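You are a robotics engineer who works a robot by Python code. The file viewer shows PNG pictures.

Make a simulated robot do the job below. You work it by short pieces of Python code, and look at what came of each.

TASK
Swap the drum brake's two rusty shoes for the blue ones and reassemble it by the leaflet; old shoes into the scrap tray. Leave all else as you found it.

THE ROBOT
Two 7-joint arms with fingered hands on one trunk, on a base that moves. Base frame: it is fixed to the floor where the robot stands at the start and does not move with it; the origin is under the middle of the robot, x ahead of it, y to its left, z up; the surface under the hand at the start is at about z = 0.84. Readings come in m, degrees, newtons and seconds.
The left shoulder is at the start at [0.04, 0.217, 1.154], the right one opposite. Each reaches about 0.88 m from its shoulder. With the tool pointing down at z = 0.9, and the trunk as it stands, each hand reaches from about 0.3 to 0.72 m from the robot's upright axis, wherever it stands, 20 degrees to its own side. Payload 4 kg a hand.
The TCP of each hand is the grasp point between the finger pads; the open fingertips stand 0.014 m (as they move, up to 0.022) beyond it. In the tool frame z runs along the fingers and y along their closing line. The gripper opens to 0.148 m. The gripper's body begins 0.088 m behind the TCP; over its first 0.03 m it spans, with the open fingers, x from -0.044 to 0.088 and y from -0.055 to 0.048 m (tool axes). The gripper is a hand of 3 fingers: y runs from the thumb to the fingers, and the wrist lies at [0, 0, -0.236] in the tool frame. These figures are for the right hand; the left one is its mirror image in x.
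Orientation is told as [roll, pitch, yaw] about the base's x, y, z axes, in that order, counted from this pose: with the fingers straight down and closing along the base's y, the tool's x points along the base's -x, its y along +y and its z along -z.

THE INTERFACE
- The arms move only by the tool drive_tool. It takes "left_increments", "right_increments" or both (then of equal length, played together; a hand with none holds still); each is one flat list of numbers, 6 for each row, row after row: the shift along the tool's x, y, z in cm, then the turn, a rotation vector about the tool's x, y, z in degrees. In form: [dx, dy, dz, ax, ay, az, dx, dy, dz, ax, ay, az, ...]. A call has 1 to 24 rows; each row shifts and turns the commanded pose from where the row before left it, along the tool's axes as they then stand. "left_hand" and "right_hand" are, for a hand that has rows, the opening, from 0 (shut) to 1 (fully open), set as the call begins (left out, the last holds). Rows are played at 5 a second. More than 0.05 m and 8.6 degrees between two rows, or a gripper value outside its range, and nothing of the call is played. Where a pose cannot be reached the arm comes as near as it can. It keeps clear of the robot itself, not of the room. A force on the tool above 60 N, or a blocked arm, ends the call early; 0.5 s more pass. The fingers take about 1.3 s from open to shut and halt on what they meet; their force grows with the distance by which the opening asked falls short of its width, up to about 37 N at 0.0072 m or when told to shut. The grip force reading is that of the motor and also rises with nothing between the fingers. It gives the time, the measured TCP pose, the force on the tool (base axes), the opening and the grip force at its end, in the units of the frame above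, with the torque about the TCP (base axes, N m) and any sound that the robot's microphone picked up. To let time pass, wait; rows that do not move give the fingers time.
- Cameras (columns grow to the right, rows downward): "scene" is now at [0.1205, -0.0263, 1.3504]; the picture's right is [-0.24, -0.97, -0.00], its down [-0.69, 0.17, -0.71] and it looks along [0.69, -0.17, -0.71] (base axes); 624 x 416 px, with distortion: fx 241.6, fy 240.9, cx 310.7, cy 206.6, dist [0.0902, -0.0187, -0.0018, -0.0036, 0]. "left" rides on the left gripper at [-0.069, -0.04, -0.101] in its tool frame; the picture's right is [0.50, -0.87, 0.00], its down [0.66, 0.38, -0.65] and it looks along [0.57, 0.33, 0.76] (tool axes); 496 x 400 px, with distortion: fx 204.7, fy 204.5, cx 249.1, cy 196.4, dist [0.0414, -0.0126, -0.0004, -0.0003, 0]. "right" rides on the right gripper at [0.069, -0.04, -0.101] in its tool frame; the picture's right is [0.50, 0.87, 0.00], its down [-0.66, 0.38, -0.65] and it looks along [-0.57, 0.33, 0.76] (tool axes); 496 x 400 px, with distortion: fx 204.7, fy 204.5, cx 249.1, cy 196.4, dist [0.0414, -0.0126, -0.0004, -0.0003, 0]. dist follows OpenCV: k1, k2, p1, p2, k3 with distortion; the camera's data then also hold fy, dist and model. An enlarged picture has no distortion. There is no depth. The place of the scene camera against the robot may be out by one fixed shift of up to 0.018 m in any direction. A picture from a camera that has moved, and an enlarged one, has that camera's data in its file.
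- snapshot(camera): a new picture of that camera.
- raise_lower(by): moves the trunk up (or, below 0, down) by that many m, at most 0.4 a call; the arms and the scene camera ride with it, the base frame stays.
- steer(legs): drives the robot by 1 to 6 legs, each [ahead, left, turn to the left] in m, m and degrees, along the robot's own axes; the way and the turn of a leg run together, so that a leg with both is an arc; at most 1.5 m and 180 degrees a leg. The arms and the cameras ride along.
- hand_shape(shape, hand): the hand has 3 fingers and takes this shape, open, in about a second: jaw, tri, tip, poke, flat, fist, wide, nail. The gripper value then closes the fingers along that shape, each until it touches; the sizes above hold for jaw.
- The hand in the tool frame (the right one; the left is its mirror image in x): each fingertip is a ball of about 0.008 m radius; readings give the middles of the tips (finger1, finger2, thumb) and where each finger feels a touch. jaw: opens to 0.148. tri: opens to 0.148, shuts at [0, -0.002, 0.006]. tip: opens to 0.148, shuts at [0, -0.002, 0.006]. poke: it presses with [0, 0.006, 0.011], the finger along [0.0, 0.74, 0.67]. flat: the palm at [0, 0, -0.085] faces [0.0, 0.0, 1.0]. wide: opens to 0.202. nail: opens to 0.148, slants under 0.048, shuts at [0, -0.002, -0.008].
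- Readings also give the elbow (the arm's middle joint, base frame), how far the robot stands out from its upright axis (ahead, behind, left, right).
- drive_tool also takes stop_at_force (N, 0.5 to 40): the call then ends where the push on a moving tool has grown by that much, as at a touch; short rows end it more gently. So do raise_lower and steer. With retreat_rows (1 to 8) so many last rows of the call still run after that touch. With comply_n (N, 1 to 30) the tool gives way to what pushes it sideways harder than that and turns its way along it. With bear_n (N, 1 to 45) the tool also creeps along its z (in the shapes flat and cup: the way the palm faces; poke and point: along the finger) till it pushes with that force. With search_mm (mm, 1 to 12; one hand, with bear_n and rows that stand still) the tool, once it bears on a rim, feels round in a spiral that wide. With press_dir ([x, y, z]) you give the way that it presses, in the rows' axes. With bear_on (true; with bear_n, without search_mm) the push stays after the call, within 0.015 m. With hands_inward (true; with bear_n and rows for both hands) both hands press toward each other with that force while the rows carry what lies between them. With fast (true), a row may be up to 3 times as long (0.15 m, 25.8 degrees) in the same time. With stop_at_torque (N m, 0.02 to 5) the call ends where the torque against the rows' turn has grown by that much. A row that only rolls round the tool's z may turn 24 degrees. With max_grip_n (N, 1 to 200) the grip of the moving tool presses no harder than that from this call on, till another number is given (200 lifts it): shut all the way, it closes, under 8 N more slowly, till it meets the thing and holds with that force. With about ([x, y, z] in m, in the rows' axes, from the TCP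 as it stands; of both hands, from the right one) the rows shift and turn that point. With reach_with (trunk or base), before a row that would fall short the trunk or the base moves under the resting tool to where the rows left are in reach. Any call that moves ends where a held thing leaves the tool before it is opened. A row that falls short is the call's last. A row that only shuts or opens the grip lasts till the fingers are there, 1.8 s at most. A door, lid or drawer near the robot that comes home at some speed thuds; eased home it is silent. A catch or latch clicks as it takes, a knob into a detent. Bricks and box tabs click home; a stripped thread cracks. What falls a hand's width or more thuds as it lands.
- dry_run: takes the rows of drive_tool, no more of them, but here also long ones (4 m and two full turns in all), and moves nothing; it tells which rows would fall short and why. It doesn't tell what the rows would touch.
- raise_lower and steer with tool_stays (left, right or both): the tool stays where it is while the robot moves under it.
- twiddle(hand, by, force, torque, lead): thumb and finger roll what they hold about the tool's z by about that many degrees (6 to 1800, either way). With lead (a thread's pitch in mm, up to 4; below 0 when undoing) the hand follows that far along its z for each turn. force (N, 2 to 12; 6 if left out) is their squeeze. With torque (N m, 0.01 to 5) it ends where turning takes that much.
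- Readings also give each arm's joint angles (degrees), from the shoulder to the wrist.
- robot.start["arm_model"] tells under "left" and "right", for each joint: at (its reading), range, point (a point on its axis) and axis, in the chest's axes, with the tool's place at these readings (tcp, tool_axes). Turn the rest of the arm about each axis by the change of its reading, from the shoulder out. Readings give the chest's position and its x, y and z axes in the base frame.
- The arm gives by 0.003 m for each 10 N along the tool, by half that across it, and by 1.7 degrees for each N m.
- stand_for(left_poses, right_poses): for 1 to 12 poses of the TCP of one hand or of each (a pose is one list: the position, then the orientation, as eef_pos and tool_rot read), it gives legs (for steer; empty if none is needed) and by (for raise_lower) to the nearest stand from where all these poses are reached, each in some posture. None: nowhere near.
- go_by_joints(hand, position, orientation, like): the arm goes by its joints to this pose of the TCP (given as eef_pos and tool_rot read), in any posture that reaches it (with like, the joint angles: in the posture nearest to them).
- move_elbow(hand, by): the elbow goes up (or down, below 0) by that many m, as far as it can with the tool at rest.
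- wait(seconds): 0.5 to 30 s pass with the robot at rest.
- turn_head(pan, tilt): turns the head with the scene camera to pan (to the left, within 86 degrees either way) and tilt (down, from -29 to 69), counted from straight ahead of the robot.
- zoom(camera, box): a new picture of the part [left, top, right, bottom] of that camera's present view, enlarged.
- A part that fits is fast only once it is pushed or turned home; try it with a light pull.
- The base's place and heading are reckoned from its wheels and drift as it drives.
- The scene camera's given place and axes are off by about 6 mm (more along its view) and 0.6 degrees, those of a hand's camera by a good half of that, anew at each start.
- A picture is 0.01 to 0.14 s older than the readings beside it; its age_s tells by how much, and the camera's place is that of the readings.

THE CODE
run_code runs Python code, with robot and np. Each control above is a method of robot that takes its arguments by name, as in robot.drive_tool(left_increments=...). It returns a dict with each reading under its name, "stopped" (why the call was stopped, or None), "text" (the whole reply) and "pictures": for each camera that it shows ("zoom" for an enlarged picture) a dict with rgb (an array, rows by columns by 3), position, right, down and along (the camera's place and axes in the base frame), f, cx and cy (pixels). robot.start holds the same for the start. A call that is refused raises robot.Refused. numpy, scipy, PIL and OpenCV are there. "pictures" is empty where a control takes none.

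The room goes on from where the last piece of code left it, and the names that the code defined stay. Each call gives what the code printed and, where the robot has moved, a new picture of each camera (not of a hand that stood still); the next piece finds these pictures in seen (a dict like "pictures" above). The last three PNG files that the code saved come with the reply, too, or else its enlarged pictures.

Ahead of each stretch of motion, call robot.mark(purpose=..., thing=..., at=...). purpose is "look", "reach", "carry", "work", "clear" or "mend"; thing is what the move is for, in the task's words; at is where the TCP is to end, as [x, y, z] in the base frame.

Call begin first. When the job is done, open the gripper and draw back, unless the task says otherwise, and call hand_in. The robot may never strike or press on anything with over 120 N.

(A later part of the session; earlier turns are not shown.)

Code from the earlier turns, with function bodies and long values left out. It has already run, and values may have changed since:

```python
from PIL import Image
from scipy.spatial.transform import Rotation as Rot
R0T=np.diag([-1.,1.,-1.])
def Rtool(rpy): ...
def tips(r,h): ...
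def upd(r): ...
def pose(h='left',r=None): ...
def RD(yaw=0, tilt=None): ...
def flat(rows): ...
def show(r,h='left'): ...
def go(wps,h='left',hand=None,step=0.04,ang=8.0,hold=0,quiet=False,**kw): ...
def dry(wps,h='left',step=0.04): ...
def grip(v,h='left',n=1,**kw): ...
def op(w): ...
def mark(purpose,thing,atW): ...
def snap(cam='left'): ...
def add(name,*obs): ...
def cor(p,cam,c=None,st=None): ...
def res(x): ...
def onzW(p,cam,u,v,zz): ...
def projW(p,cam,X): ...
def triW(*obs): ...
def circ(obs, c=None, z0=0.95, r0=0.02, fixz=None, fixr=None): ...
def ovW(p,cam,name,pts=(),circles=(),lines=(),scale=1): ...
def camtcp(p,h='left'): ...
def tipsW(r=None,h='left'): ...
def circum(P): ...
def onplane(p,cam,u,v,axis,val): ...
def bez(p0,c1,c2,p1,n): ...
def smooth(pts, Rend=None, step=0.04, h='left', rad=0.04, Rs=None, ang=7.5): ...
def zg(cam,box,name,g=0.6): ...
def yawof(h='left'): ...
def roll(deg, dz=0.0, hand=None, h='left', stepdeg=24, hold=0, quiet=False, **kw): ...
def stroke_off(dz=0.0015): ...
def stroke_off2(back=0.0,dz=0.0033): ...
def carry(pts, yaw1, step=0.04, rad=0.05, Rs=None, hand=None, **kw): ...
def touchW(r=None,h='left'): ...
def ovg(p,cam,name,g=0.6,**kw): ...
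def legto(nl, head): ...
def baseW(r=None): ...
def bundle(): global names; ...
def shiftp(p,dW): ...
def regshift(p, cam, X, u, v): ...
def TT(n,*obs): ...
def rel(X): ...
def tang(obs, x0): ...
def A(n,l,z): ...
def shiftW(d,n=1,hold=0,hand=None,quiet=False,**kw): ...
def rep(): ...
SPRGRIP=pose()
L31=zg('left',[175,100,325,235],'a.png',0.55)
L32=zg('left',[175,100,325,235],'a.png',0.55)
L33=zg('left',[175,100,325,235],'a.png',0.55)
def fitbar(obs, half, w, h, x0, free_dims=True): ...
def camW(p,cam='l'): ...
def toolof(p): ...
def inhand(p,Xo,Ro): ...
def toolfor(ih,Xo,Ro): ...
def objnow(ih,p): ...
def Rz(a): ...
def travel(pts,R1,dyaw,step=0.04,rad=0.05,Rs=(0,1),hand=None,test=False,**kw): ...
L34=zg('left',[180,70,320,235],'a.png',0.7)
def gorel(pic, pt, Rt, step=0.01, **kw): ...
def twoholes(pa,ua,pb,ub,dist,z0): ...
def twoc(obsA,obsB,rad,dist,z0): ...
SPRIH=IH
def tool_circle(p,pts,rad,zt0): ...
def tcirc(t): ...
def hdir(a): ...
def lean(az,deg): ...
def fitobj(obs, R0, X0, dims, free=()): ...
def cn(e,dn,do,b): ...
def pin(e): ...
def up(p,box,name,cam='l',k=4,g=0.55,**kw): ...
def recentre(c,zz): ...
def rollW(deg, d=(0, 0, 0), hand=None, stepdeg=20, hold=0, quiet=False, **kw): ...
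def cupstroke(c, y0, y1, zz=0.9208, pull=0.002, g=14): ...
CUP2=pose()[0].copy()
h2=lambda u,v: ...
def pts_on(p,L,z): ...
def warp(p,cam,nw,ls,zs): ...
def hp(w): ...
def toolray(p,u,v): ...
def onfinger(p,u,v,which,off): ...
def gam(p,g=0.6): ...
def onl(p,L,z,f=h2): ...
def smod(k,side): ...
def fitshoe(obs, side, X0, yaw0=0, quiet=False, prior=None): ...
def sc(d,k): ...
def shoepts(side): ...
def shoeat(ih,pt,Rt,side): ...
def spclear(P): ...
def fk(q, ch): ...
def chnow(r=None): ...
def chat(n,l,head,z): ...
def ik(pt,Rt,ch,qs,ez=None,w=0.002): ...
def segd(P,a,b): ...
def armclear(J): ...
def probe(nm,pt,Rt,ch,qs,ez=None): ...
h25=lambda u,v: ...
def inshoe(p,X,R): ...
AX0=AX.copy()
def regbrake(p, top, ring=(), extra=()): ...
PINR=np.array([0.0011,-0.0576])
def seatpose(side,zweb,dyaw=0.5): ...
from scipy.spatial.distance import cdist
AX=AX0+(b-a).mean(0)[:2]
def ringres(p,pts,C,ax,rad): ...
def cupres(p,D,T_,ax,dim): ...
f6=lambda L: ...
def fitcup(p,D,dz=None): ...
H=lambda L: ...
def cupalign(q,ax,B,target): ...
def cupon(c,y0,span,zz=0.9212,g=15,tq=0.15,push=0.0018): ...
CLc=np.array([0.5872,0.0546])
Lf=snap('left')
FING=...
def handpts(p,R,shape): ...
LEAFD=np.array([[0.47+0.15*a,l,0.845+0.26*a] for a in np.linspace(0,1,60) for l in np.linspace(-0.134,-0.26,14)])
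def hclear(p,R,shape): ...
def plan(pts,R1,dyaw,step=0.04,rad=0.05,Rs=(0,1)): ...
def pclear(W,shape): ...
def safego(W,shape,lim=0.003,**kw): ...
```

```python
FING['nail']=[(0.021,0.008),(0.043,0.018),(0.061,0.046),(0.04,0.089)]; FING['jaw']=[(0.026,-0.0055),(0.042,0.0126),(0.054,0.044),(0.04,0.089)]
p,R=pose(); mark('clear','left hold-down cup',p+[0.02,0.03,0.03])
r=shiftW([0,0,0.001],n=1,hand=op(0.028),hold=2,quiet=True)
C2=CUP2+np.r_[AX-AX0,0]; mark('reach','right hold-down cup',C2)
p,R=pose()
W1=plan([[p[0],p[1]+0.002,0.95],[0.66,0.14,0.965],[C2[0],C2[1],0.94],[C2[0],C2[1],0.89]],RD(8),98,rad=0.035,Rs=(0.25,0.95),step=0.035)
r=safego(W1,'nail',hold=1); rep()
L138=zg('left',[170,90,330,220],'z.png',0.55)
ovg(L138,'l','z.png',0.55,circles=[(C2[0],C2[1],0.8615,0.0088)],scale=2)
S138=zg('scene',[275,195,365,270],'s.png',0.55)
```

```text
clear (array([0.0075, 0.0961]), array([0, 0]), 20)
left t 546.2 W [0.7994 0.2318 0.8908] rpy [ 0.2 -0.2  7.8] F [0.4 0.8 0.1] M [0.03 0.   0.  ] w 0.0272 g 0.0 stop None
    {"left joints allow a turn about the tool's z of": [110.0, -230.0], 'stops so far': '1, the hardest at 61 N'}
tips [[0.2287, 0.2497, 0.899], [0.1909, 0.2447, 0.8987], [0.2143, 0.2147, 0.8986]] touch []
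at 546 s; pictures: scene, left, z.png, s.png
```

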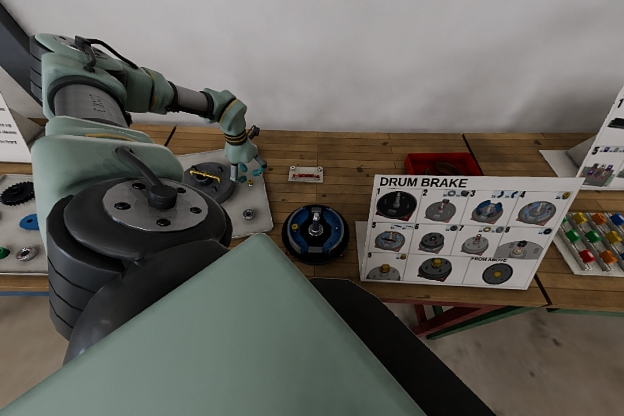

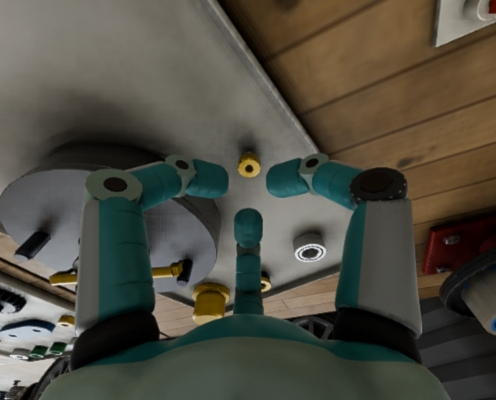

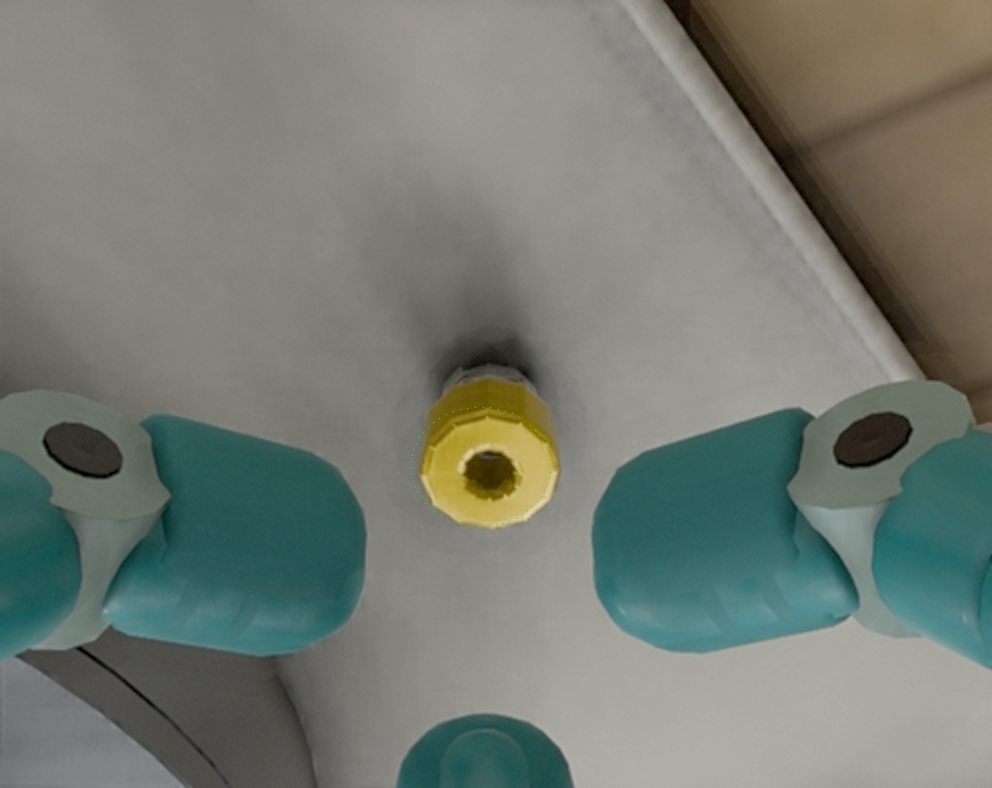

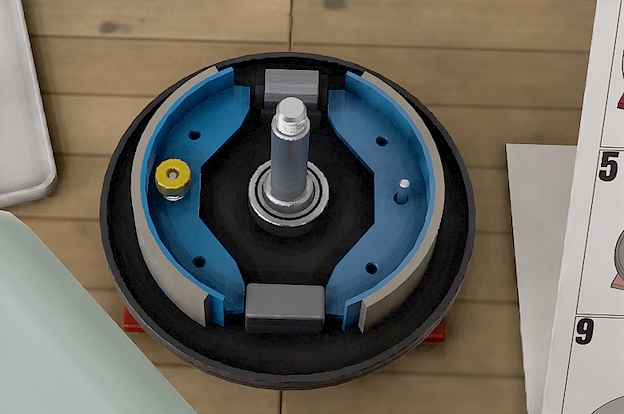

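```python
c=onzW(L138,'l',*h2(490,473),0.8615); p0,R0_=toolof(L138); print(c,p0)
r=gorel(L138,np.array([c[0],c[1],0.872]),RD(8),step=0.009,hand=op(0.026))
r=shiftW([0,0,-0.0138],n=3,stop_at_force=3,hold=1); rep()
r=grip(0.0,n=2,max_grip_n=14); rep()
T0=A(*PINR,0.9445); mark('carry','right hold-down cup',A(*PINR,0.9205))
p,R=pose()
W1=plan([[p[0],p[1],0.93],[0.72,-0.04,0.96],[T0[0]+0.04,T0[1]-0.002,0.956],[T0[0]+0.006,T0[1],0.95],T0],RD(27),19,rad=0.04,step=0.033)
if len(touchW())==3: r=safego(W1,'nail',hold=1); rep()
L139=zg('left',[228,152,268,204],'z.png',0.45); Image.fromarray(gam(L139,0.45)).resize((1240,985),Image.LANCZOS).save('z.png')
S139=zg('scene',[320,205,350,235],'s.png',0.5)
```

```text
[0.7972 0.2311 0.8615] [0.7995 0.2315 0.89  ]
left t 547.4 W [0.7963 0.2289 0.8725] rpy [-0.2  0.1  8.4] F [-0.7  0.1 -0.1] M [ 0.    0.   -0.02] w 0.0263 g 0.2 stop None
    {"left joints allow a turn about the tool's z of": [110.0, -230.0], 'stops so far': '1, the hardest at 61 N'}
left t 548.4 W [0.7959 0.2295 0.8568] rpy [-0.2  0.1  8.3] F [ 0.5 -0.7 -0.3] M [-0.04  0.    0.01] w 0.0263 g 0.1 stop None
    {"left joints allow a turn about the tool's z of": [110.0, -230.0], 'stops so far': '1, the hardest at 61 N'}
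tips [[0.2241, 0.2467, 0.8643], [0.1885, 0.2418, 0.8646], [0.2108, 0.2129, 0.8655]] touch []
left t 550.2 W [0.7954 0.2302 0.8586] rpy [-0.2  0.   8.3] F [-0.1 -0.9  2.9] M [0.05 0.01 0.02] w 0.012 g 10.3 stop None
    {'left_mean force': [0.03, 0.37, 1.38], 'left_touch': [[-0.0097, 0.0041, -0.0017], [0.0079, 0.0042, -0.0021], [-0.001, -0.009, -0.0012]], 'right_mean force': [0.01, 0.09, 0.15], "left joints allow a turn about the tool's z of": [110.0, -230.0], 'stops so far': '1, the hardest at 61 N'}
tips [[0.2185, 0.2437, 0.867], [0.1942, 0.2388, 0.8668], [0.2096, 0.2204, 0.8656]] touch [[0.2163, 0.2397, 0.8603], [0.1988, 0.2372, 0.8607], [0.2095, 0.2255, 0.8598]]
clear (array([0.0126, 0.022 ]), array([15, 14]), 16)
left t 554.4 W [ 0.5882 -0.0616  0.9457] rpy [ 0.1  0.3 26.9] F [ 1.1 -0.4 -0.4] M [ 0.02 -0.    0.01] w 0.0109 g 13.8 stop None
    {'left_touch': [[-0.0081, 0.0037, -0.0008], [0.0077, 0.0041, -0.0015], [-0.0011, -0.0094, -0.0011]], "left joints allow a turn about the tool's z of": [220.0, -180.0], 'stops so far': '1, the hardest at 61 N'}
tips [[0.0078, -0.045, 0.954], [-0.0135, -0.0578, 0.9531], [0.0067, -0.0699, 0.9527]] touch [[0.0056, -0.0505, 0.9465], [-0.0087, -0.0573, 0.9472], [0.0053, -0.0654, 0.9468]]
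at 554 s; pictures: scene, left, z.png, s.png
```

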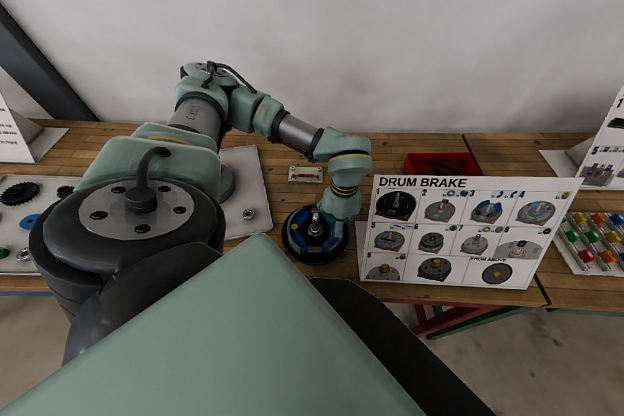

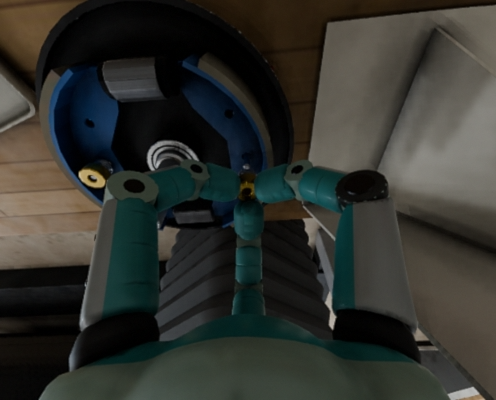

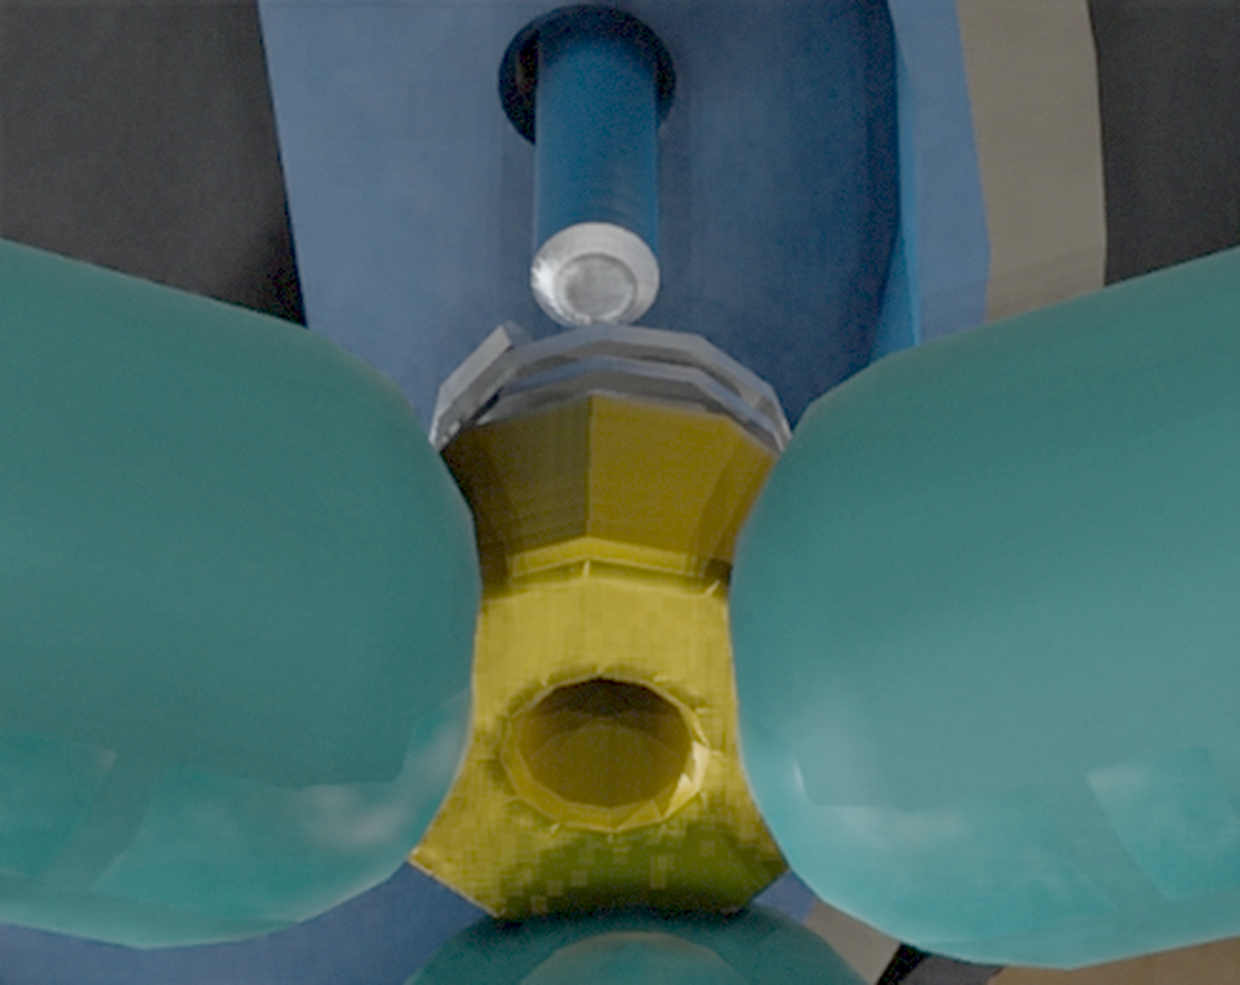

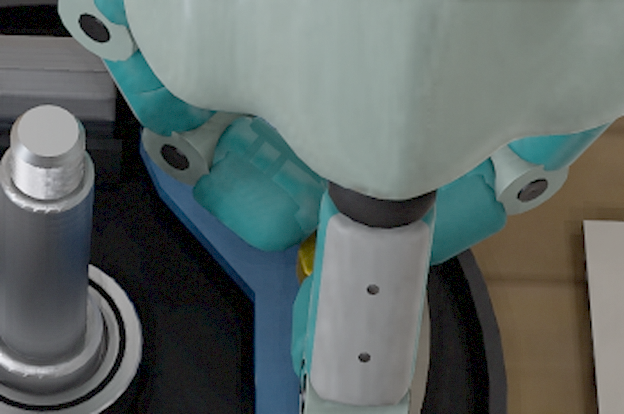

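```python
sh=regshift(L139,'l',A(*PINR,0.921),*h25(595,286)); q139=shiftp(L139,sh); print(sh)
D139=dict(hole=h25(606,750),top=H([(590,537),(500,560),(700,560),(412,858),(495,915),(742,910),(788,868)]),gold=H([(590,392),(470,428),(720,415),(775,455)]),sil=H([(595,322),(700,335),(770,385),(440,395)]))
Tc,axc,Bc=fitcup(q139,D139,dz=0.003)
mark('work','right hold-down cup',A(*PINR,0.9205))
if np.degrees(np.linalg.norm(axc[:2]))<2.5: p0,Rt=toolof(q139); pt=p0+A(*PINR,0.9245)-Bc
else: pt,Rt=cupalign(q139,axc,Bc,A(*PINR,0.9245))
r=gorel(q139,pt,Rt,step=0.003,stop_at_force=3)
if not r['stopped']:
    r=shiftW([0,0,-0.019],n=11,stop_at_force=2.5); rep()
L140=zg('left',[228,152,268,204],'z.png',0.45)
```

```text
[-0.002   0.0002  0.0013]
top-tool [ 0.0003 -0.0001  0.003 ] bottom [ 0.0004 -0.0581  0.9309] tilt [-1.   0.4] [-0.0, 0.2, 0.1, -0.1, -0.2, -0.2, 0.1, 0.3, -0.2, 0.1, -0.0, 0.1, -0.2, -0.4, -0.0, 0.4, 0.4, -0.0]
left t 555.4 W [ 0.5896 -0.0604  0.9392] rpy [ 0.1  0.3 26.9] F [-0.6 -1.   0.3] M [-0.03  0.01  0.  ] w 0.0108 g 14.2 stop None
    {'left_touch': [[-0.0087, 0.0027, -0.0009], [0.0073, 0.004, -0.0006], [-0.0007, -0.009, -0.0014]], "left joints allow a turn about the tool's z of": [220.0, -170.0], 'stops so far': '1, the hardest at 61 N'}
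left t 558.0 W [ 0.5898 -0.0607  0.9253] rpy [ 0.1  0.3 26.9] F [-1.  -0.5 -0.7] M [ 0.04 -0.01 -0.01] w 0.0108 g 14.0 stop stopped in row 11 (left hand): the force on the tool changed by as much as was asked; the commanded pose now lies on the row's line, as far along as the tool got
    {'left_touch': [[-0.0089, 0.0038, 0.0004], [0.0079, 0.0028, -0.0014], [-0.0009, -0.0086, -0.0007]], "left joints allow a turn about the tool's z of": [220.0, -170.0], 'stops so far': '1, the hardest at 61 N', 'stopped in row 11 (left hand)': "the force on the tool changed by as much as was asked; the commanded pose now lies on the row's line, as far along as the tool got"}
tips [[0.0093, -0.0443, 0.9317], [-0.0108, -0.0566, 0.9324], [0.0072, -0.0694, 0.9347]] touch [[0.0078, -0.0492, 0.9249], [-0.0067, -0.0577, 0.9267], [0.0063, -0.0639, 0.926]]
at 558 s; pictures: scene, left, z.png
```

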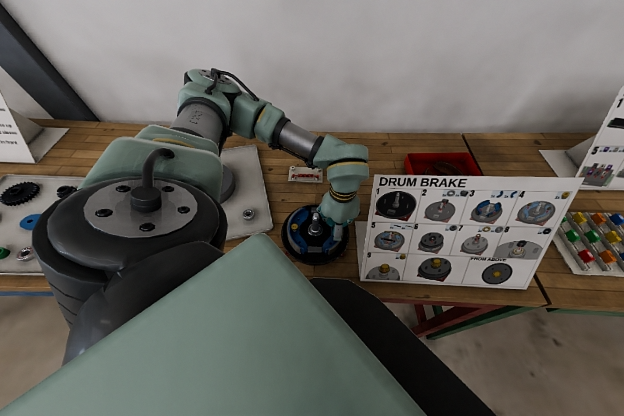

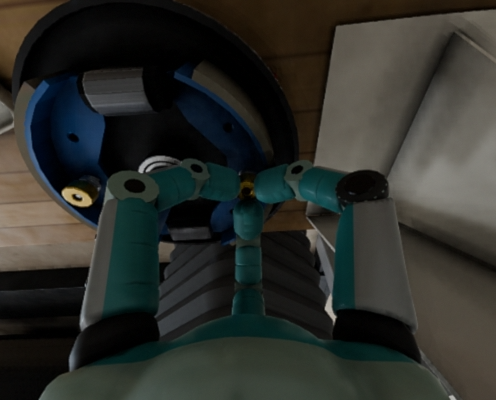

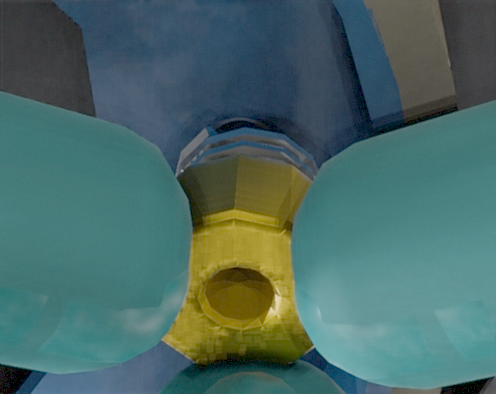

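```python
p,R=pose(); print([hclear(p-[0,0,0.003],RD(y),'nail') for y in (32,0,-20,-31)])
n=6; r=upd(robot.drive_tool(left_increments=flat([[0,0,0,0,0,0]]*2+[[0,0,0,0,0,57/n]]*n+[[0]*6]*2),bear_n=3,stop_at_torque=0.15)); show(r); rep()
L141=zg('left',[228,152,268,204],'z.png',0.45)
```

```text
[(np.float64(0.0063), np.float64(0.0233)), (np.float64(0.0303), np.float64(0.0233)), (np.float64(0.0139), np.float64(0.0157)), (np.float64(0.0043), np.float64(0.0129))]
left t 560.3 W [ 0.5911 -0.0612  0.9224] rpy [  0.    0.2 -30.3] F [-2.1  0.5  1.5] M [ 0.04 -0.01  0.02] w 0.0109 g 14.4 stop None
    {'left_mean force': [-1.17, 1.13, 1.46], 'left_touch': [[-0.0073, 0.004, -0.0002], [0.0067, 0.0046, 0.0006], [-0.0013, -0.0083, -0.001]], 'right_mean force': [0.03, -0.1, -0.05], "left joints allow a turn about the tool's z of": [160.0, -230.0], 'stops so far': '1, the hardest at 61 N'}
tips [[0.0165, -0.0571, 0.9306], [-0.0038, -0.0467, 0.9294], [-0.0036, -0.0694, 0.9306]] touch [[0.0113, -0.0574, 0.9226], [-0.0005, -0.0498, 0.9218], [-0.0001, -0.065, 0.9234]]
at 560 s; pictures: scene, left, z.png
```

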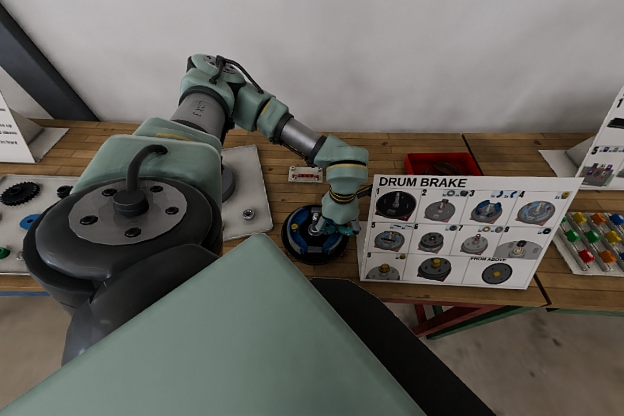

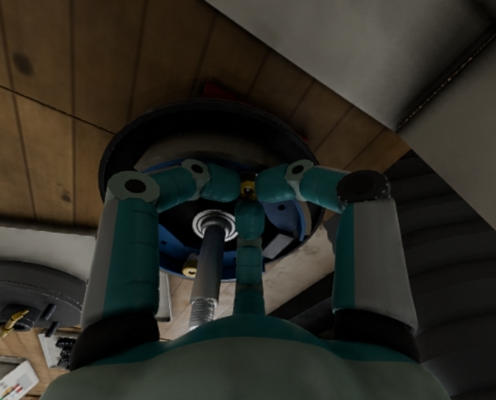

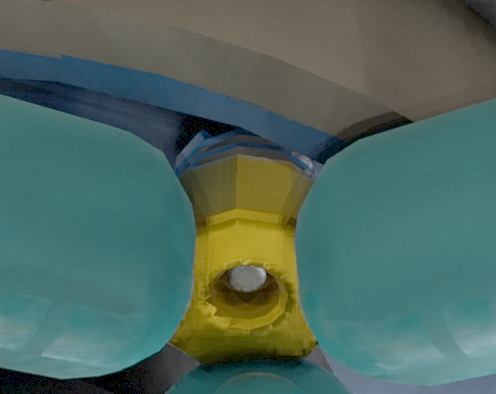

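```python
CRc=np.array([0.5899,-0.0611])
r=cupon(CRc,31,62,zz=0.9215)
L142=zg('left',[228,152,268,204],'z.png',0.45)
```

```text
left t 564.8 W [ 0.5901 -0.0615  0.9199] rpy [ -0.3   0.  -31. ] F [3.  0.9 3.5] M [0.01 0.05 0.09] w 0.0117 g 14.6 stop None
    {'left_mean force': [2.42, -0.86, 3.33], 'left_touch': [[-0.0081, 0.0037, -0.0004], [0.0086, 0.0031, -0.0023], [0.0005, -0.0084, -0.0002]], 'right_mean force': [0.08, 0.06, 0.12], "left joints allow a turn about the tool's z of": [160.0, -230.0], 'stops so far': '1, the hardest at 61 N'}
from z 0.9202
tips [[0.0166, -0.0552, 0.927], [-0.0053, -0.0461, 0.9277], [-0.0052, -0.07, 0.928]] touch [[0.0107, -0.0585, 0.9203], [-0.0039, -0.0504, 0.9222], [-0.0029, -0.0644, 0.9201]]
at 565 s; pictures: scene, z.png
```

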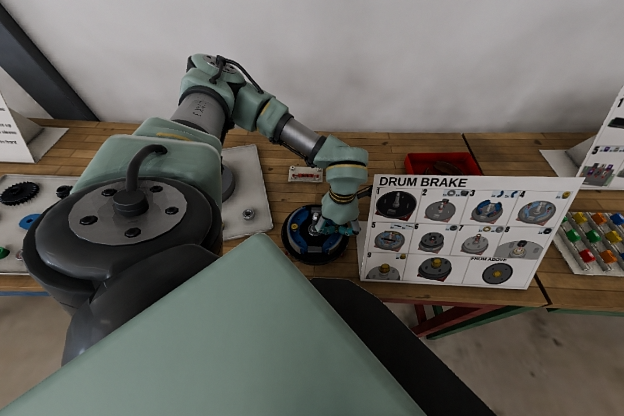

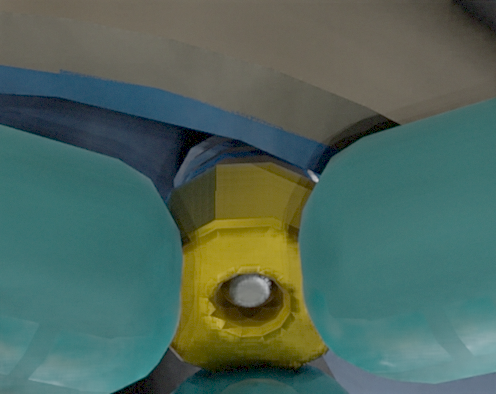

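```python
rollW(yawof()-5,recentre(CRc+[0.0005,0],0.9222),hand=op(0.024),hold=1,quiet=True)
r=upd(robot.drive_tool(left_increments=[0]*12,left_hand=0.0,max_grip_n=16)); y0=yawof()
r=rollW(34,[0,0,-0.0006],stepdeg=5,hold=1,stop_at_torque=0.17); print('turned',y0-yawof()); rep()
L143=zg('left',[228,152,268,204],'z.png',0.45)
```

```text
left t 570.3 W [ 0.5894 -0.0611  0.9213] rpy [  0.1   0.2 -16.9] F [ 2.2 -0.1  1.5] M [-0.01 -0.02  0.15] w 0.0099 g 15.8 stop stopped in row 5 (left hand): the torque grew by the amount asked; the commanded pose is now the measured one
    {'left_touch': [[-0.0085, 0.0039, -0.0009], [0.0072, 0.0045, 0.0007], [-0.0006, -0.0103, -0.0004]], "left joints allow a turn about the tool's z of": [170.0, -220.0], 'stops so far': '1, the hardest at 61 N', 'stopped in row 5 (left hand)': 'the torque grew by the amount asked; the commanded pose is now the measured one'}
turned 22.1
tips [[0.0141, -0.0513, 0.9286], [-0.0098, -0.049, 0.9282], [-0.0033, -0.0712, 0.9298]] touch [[0.0105, -0.0557, 0.9222], [-0.0043, -0.0506, 0.9206], [-0.0012, -0.067, 0.9217]]
at 570 s; pictures: scene, left, z.png
```

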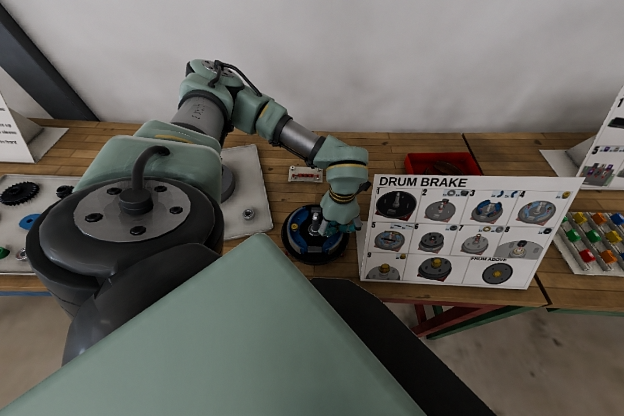

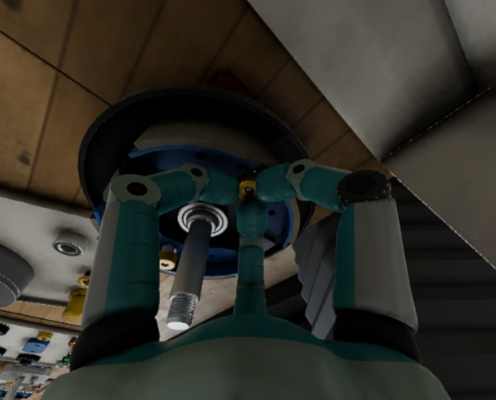

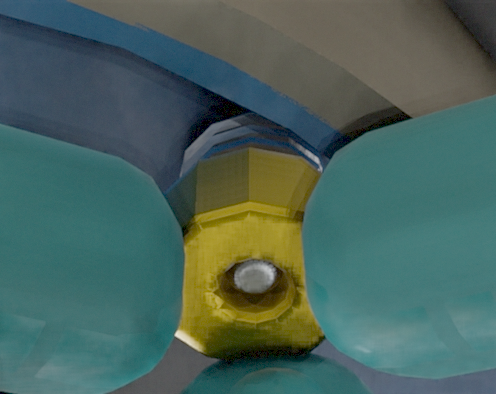

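```python
r=shiftW([0,0,0.003],n=3,stop_at_force=6,hold=2); rep()
S144=zg('scene',[284,160,328,188],'s.png',0.6); Image.fromarray(gam(S144,0.6)).resize((1248,828),Image.LANCZOS).save('s.png')
S145=zg('scene',[372,190,432,255],'s2.png',0.9)
for k in ('SPRSET','SPR','AXOFF','STD'): print(k,globals().get(k))
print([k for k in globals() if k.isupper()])
```

```text
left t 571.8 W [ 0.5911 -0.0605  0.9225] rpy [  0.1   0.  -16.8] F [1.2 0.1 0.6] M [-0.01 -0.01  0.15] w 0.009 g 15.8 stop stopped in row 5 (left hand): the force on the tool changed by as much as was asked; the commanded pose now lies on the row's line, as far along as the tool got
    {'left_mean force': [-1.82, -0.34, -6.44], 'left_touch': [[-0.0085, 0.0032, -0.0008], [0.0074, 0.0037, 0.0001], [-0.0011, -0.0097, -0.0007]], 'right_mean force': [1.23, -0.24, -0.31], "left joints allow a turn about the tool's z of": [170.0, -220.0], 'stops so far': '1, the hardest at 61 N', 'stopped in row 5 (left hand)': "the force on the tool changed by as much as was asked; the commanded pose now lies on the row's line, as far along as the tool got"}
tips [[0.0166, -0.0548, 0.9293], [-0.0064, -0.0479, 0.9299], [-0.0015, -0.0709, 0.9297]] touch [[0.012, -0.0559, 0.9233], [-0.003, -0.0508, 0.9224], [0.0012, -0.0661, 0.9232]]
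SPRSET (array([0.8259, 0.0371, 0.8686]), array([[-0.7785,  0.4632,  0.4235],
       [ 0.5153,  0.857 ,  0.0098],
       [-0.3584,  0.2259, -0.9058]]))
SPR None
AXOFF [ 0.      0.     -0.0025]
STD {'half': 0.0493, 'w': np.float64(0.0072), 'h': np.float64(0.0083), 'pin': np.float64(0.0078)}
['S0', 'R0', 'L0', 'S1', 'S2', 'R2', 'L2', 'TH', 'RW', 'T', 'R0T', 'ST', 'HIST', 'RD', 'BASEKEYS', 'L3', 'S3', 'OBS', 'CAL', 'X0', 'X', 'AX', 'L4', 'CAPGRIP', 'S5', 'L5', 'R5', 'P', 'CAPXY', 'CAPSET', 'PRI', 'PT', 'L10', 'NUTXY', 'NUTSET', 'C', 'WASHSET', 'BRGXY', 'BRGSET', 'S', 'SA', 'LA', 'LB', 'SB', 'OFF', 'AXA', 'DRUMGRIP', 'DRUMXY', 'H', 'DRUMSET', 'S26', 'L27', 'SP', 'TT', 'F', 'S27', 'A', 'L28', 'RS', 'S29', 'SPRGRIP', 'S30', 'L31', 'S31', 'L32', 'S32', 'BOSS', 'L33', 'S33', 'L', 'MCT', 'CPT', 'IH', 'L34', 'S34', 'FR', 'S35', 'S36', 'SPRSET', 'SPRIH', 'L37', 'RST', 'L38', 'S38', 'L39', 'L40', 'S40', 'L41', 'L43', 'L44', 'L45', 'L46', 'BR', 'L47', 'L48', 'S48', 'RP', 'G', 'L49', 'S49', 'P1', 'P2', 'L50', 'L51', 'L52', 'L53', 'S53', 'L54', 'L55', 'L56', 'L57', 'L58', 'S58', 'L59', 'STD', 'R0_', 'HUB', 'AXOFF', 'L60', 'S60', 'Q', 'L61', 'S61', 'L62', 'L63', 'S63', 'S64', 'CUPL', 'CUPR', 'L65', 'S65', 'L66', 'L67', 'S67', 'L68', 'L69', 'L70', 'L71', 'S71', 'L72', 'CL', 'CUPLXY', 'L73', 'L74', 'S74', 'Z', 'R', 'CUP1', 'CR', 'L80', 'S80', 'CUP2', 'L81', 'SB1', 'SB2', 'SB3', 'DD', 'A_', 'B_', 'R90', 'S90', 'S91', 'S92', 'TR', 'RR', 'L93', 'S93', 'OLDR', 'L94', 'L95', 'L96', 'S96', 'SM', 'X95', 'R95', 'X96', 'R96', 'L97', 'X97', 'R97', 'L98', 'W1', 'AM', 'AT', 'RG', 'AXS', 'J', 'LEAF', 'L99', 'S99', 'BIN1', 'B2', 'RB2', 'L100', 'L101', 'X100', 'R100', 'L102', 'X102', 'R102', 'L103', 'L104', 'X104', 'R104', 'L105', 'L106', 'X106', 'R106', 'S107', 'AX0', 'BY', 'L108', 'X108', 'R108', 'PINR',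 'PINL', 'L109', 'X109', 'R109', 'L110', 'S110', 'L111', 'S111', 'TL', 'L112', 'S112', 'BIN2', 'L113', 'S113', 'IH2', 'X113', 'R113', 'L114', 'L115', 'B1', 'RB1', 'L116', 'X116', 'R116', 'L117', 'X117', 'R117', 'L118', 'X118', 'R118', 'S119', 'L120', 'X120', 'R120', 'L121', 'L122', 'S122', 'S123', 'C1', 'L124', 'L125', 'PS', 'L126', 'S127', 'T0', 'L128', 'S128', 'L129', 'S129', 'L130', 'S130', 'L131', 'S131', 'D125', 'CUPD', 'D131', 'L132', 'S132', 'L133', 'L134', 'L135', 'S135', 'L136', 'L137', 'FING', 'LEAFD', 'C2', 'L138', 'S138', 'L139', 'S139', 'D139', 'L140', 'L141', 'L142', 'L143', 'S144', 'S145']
at 572 s; pictures: scene, s.png, s2.png
```

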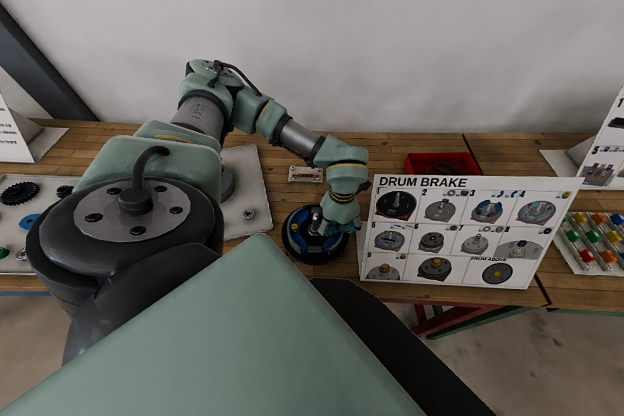

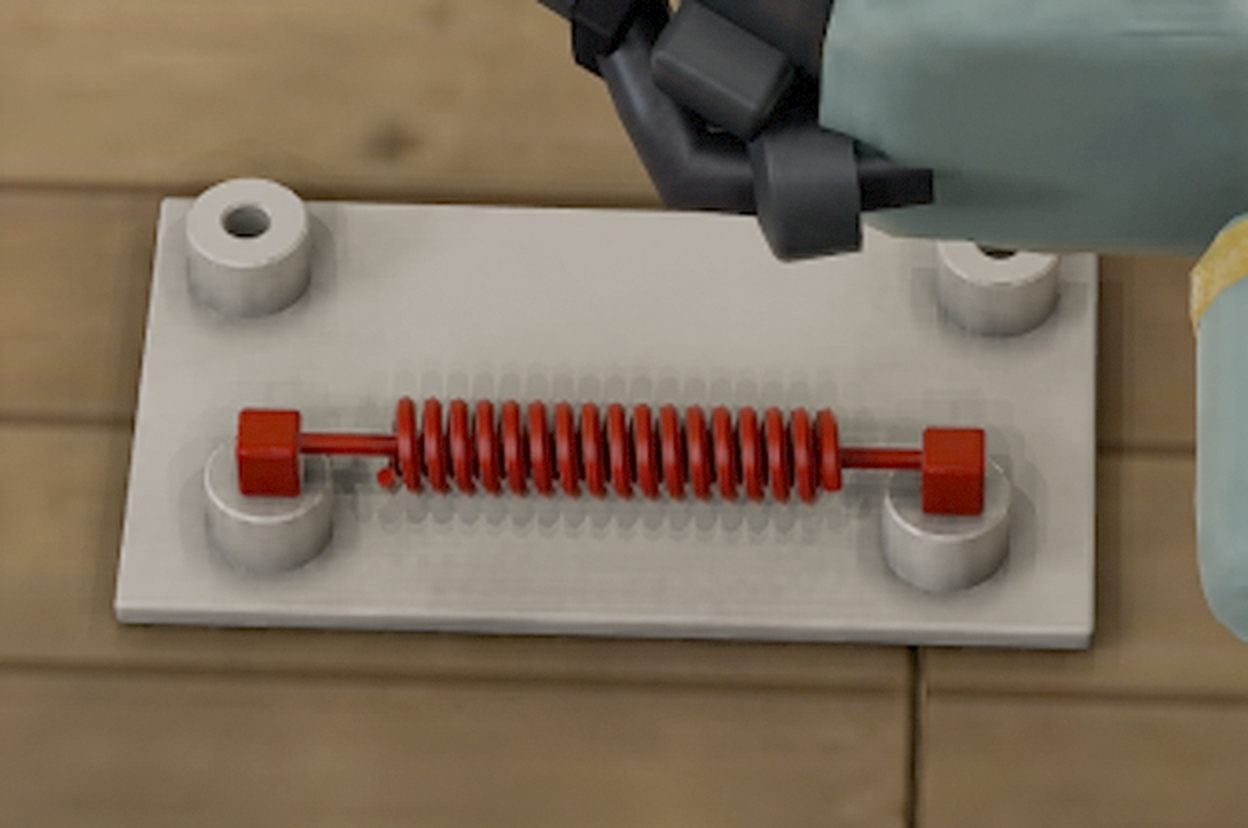

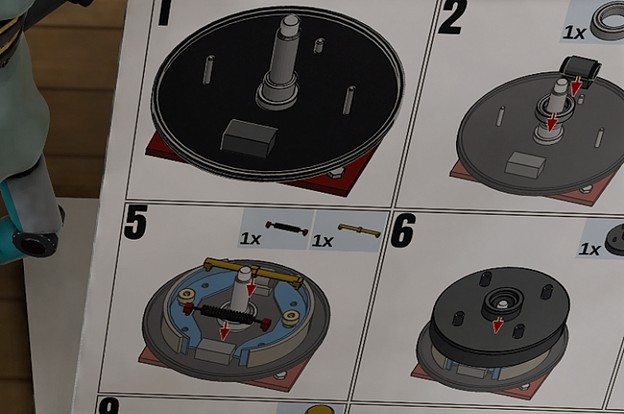

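```python
def tile(ps,name,g=0.55):
    ims=[Image.fromarray(gam(p,g)).resize((620,492)) for p in ps]; Wd=Image.new('RGB',(1240,492*((len(ims)+1)//2)))
    for i,im in enumerate(ims): Wd.paste(im,(620*(i%2),492*(i//2)))
    Wd.save(name)
tile([L31,L32,L33,L34],'a.png')
for nm in ('L31','L32','L33','L34','L37'):
    pt,Rt=toolof(globals()[nm]); print(nm,pt.round(4),np.degrees(Rot.from_matrix(Rt@R0T).as_euler('xyz')).round(1))
print(SPRGRIP,SPRIH)
```

```text
L31 [ 0.5551 -0.0069  0.921 ] [  6.  -10.3 149.3]
L32 [ 0.556  -0.0064  0.9262] [  5.9 -10.3 149.3]
L33 [ 0.5527 -0.0062  0.9418] [  6.1 -10.2 149.3]
L34 [0.8293 0.0385 0.8941] [ 14.  -21.2 -35.1]
L37 [0.8261 0.0361 0.8682] [ 13.9 -20.9 -33.5]
(array([ 0.5553, -0.0081,  0.9212]), array([[ 0.8457, -0.4908, -0.2095],
       [-0.5022, -0.8648, -0.0012],
       [-0.1805,  0.1062, -0.9778]])) (array([-0.007 ,  0.0038,  0.0081]), array([[ 0.7735, -0.5242, -0.3562],
       [-0.4733, -0.8516,  0.2253],
       [-0.4215, -0.0057, -0.9068]]))
at 572 s; pictures: a.png
```

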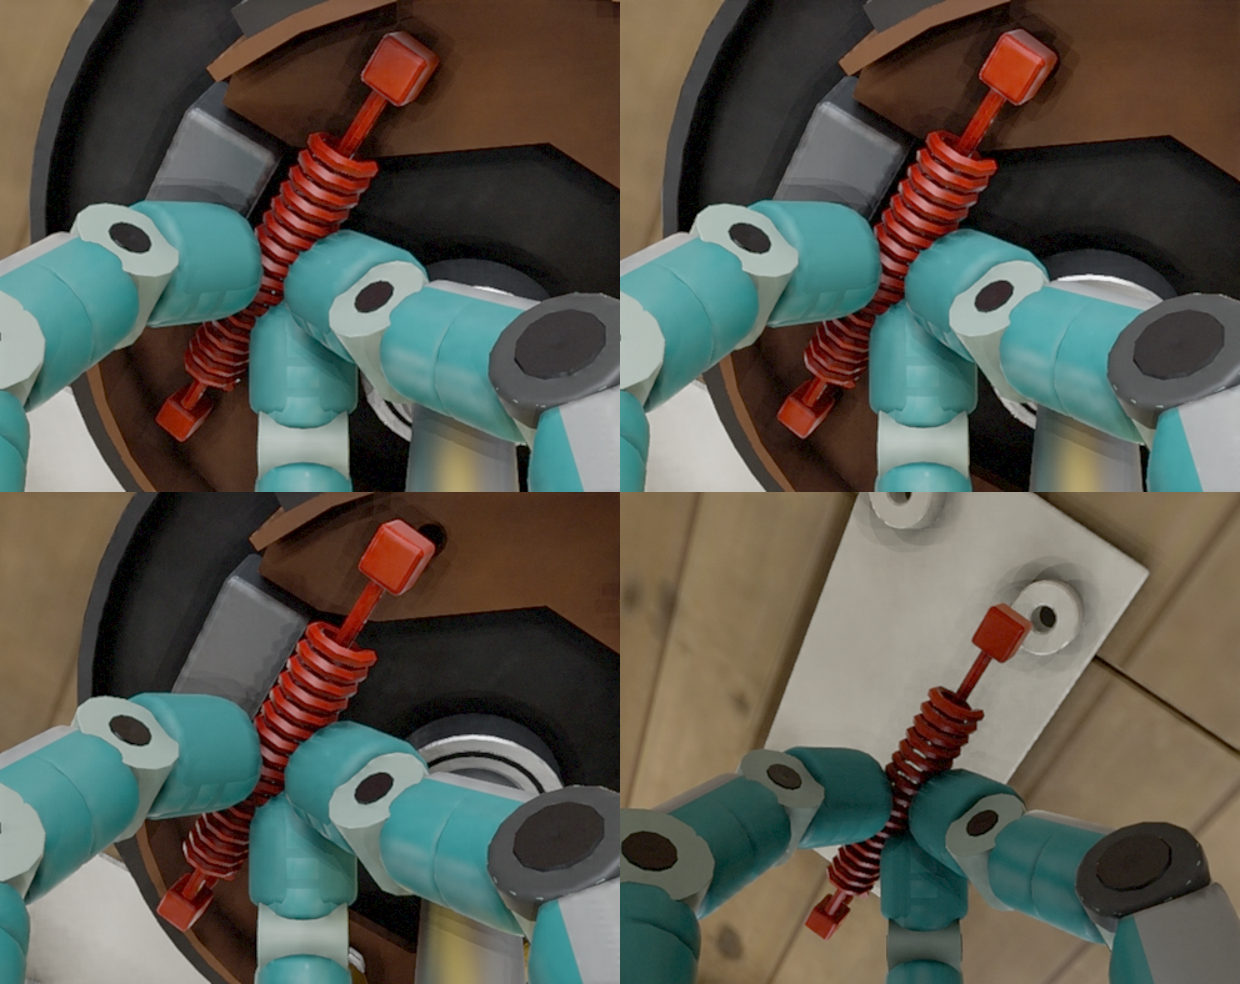

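```python
p,R=pose(); mark('clear','right hold-down cup',[0.75,0.0,0.975])
r=shiftW([0,0,0.001],n=1,hand=op(0.028),hold=2,quiet=True)
p,R=pose()
W1=plan([[p[0]+0.002,p[1],0.96],[0.66,-0.06,0.985],[0.76,0.0,0.975]],RD(-60),-43,rad=0.03,Rs=(0.5,1),step=0.035)
r=safego(W1,'nail')
if r is not None:
    SPc=np.array([0.836,0.038,0.860])+np.r_[AX-AX0,0]
    RSP=RD(-90,lean(0,6)); TSP=SPc-RSP@np.array([0,-0.008,0.008])
    mark('reach','spring',TSP)
    upd(robot.hand_shape(shape='jaw',hand='left'))
    r=travel([[TSP[0],TSP[1],0.94],[TSP[0],TSP[1],0.895]],RSP,-30,rad=0.04,step=0.03,hand=op(0.036),hold=2); rep()
L146=zg('left',[170,60,330,260],'z.png',0.55); Image.fromarray(gam(L146,0.55)).resize((1240,985),Image.LANCZOS).save('z.png')
S146=zg('scene',[275,195,365,270],'s.png',0.55); Image.fromarray(gam(S146,0.55)).resize((1248,828),Image.LANCZOS).save('s.png')
```

```text
clear (array([0.0048, 0.0103]), array([3, 1]), 13)
left t 576.8 W [0.7597 0.0005 0.9741] rpy [ -0.1   0.1 -60.1] F [-1.  -1.1  0.8] M [-0.04 -0.02 -0.03] w 0.028 g 0.1 stop None
    {"left joints allow a turn about the tool's z of": [70.0, -280.0], 'stops so far': '1, the hardest at 61 N'}
left t 579.9 W [0.8443 0.0395 0.8959] rpy [ -6.1   0.1 -89.9] F [ 0.8 -0.5  0.2] M [ 0.02 -0.01  0.03] w 0.0389 g 0.1 stop None
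    {'left_mean force': [0.26, 0.11, -0.08], 'right_mean force': [0.03, 0.19, -0.05], "left joints allow a turn about the tool's z of": [10.0, -330.0], 'stops so far': '1, the hardest at 61 N'}
tips [[0.2665, 0.0232, 0.8901], [0.266, 0.0621, 0.8898], [0.2273, 0.0432, 0.8938]] touch []
at 580 s; pictures: scene, left, z.png, s.png
```

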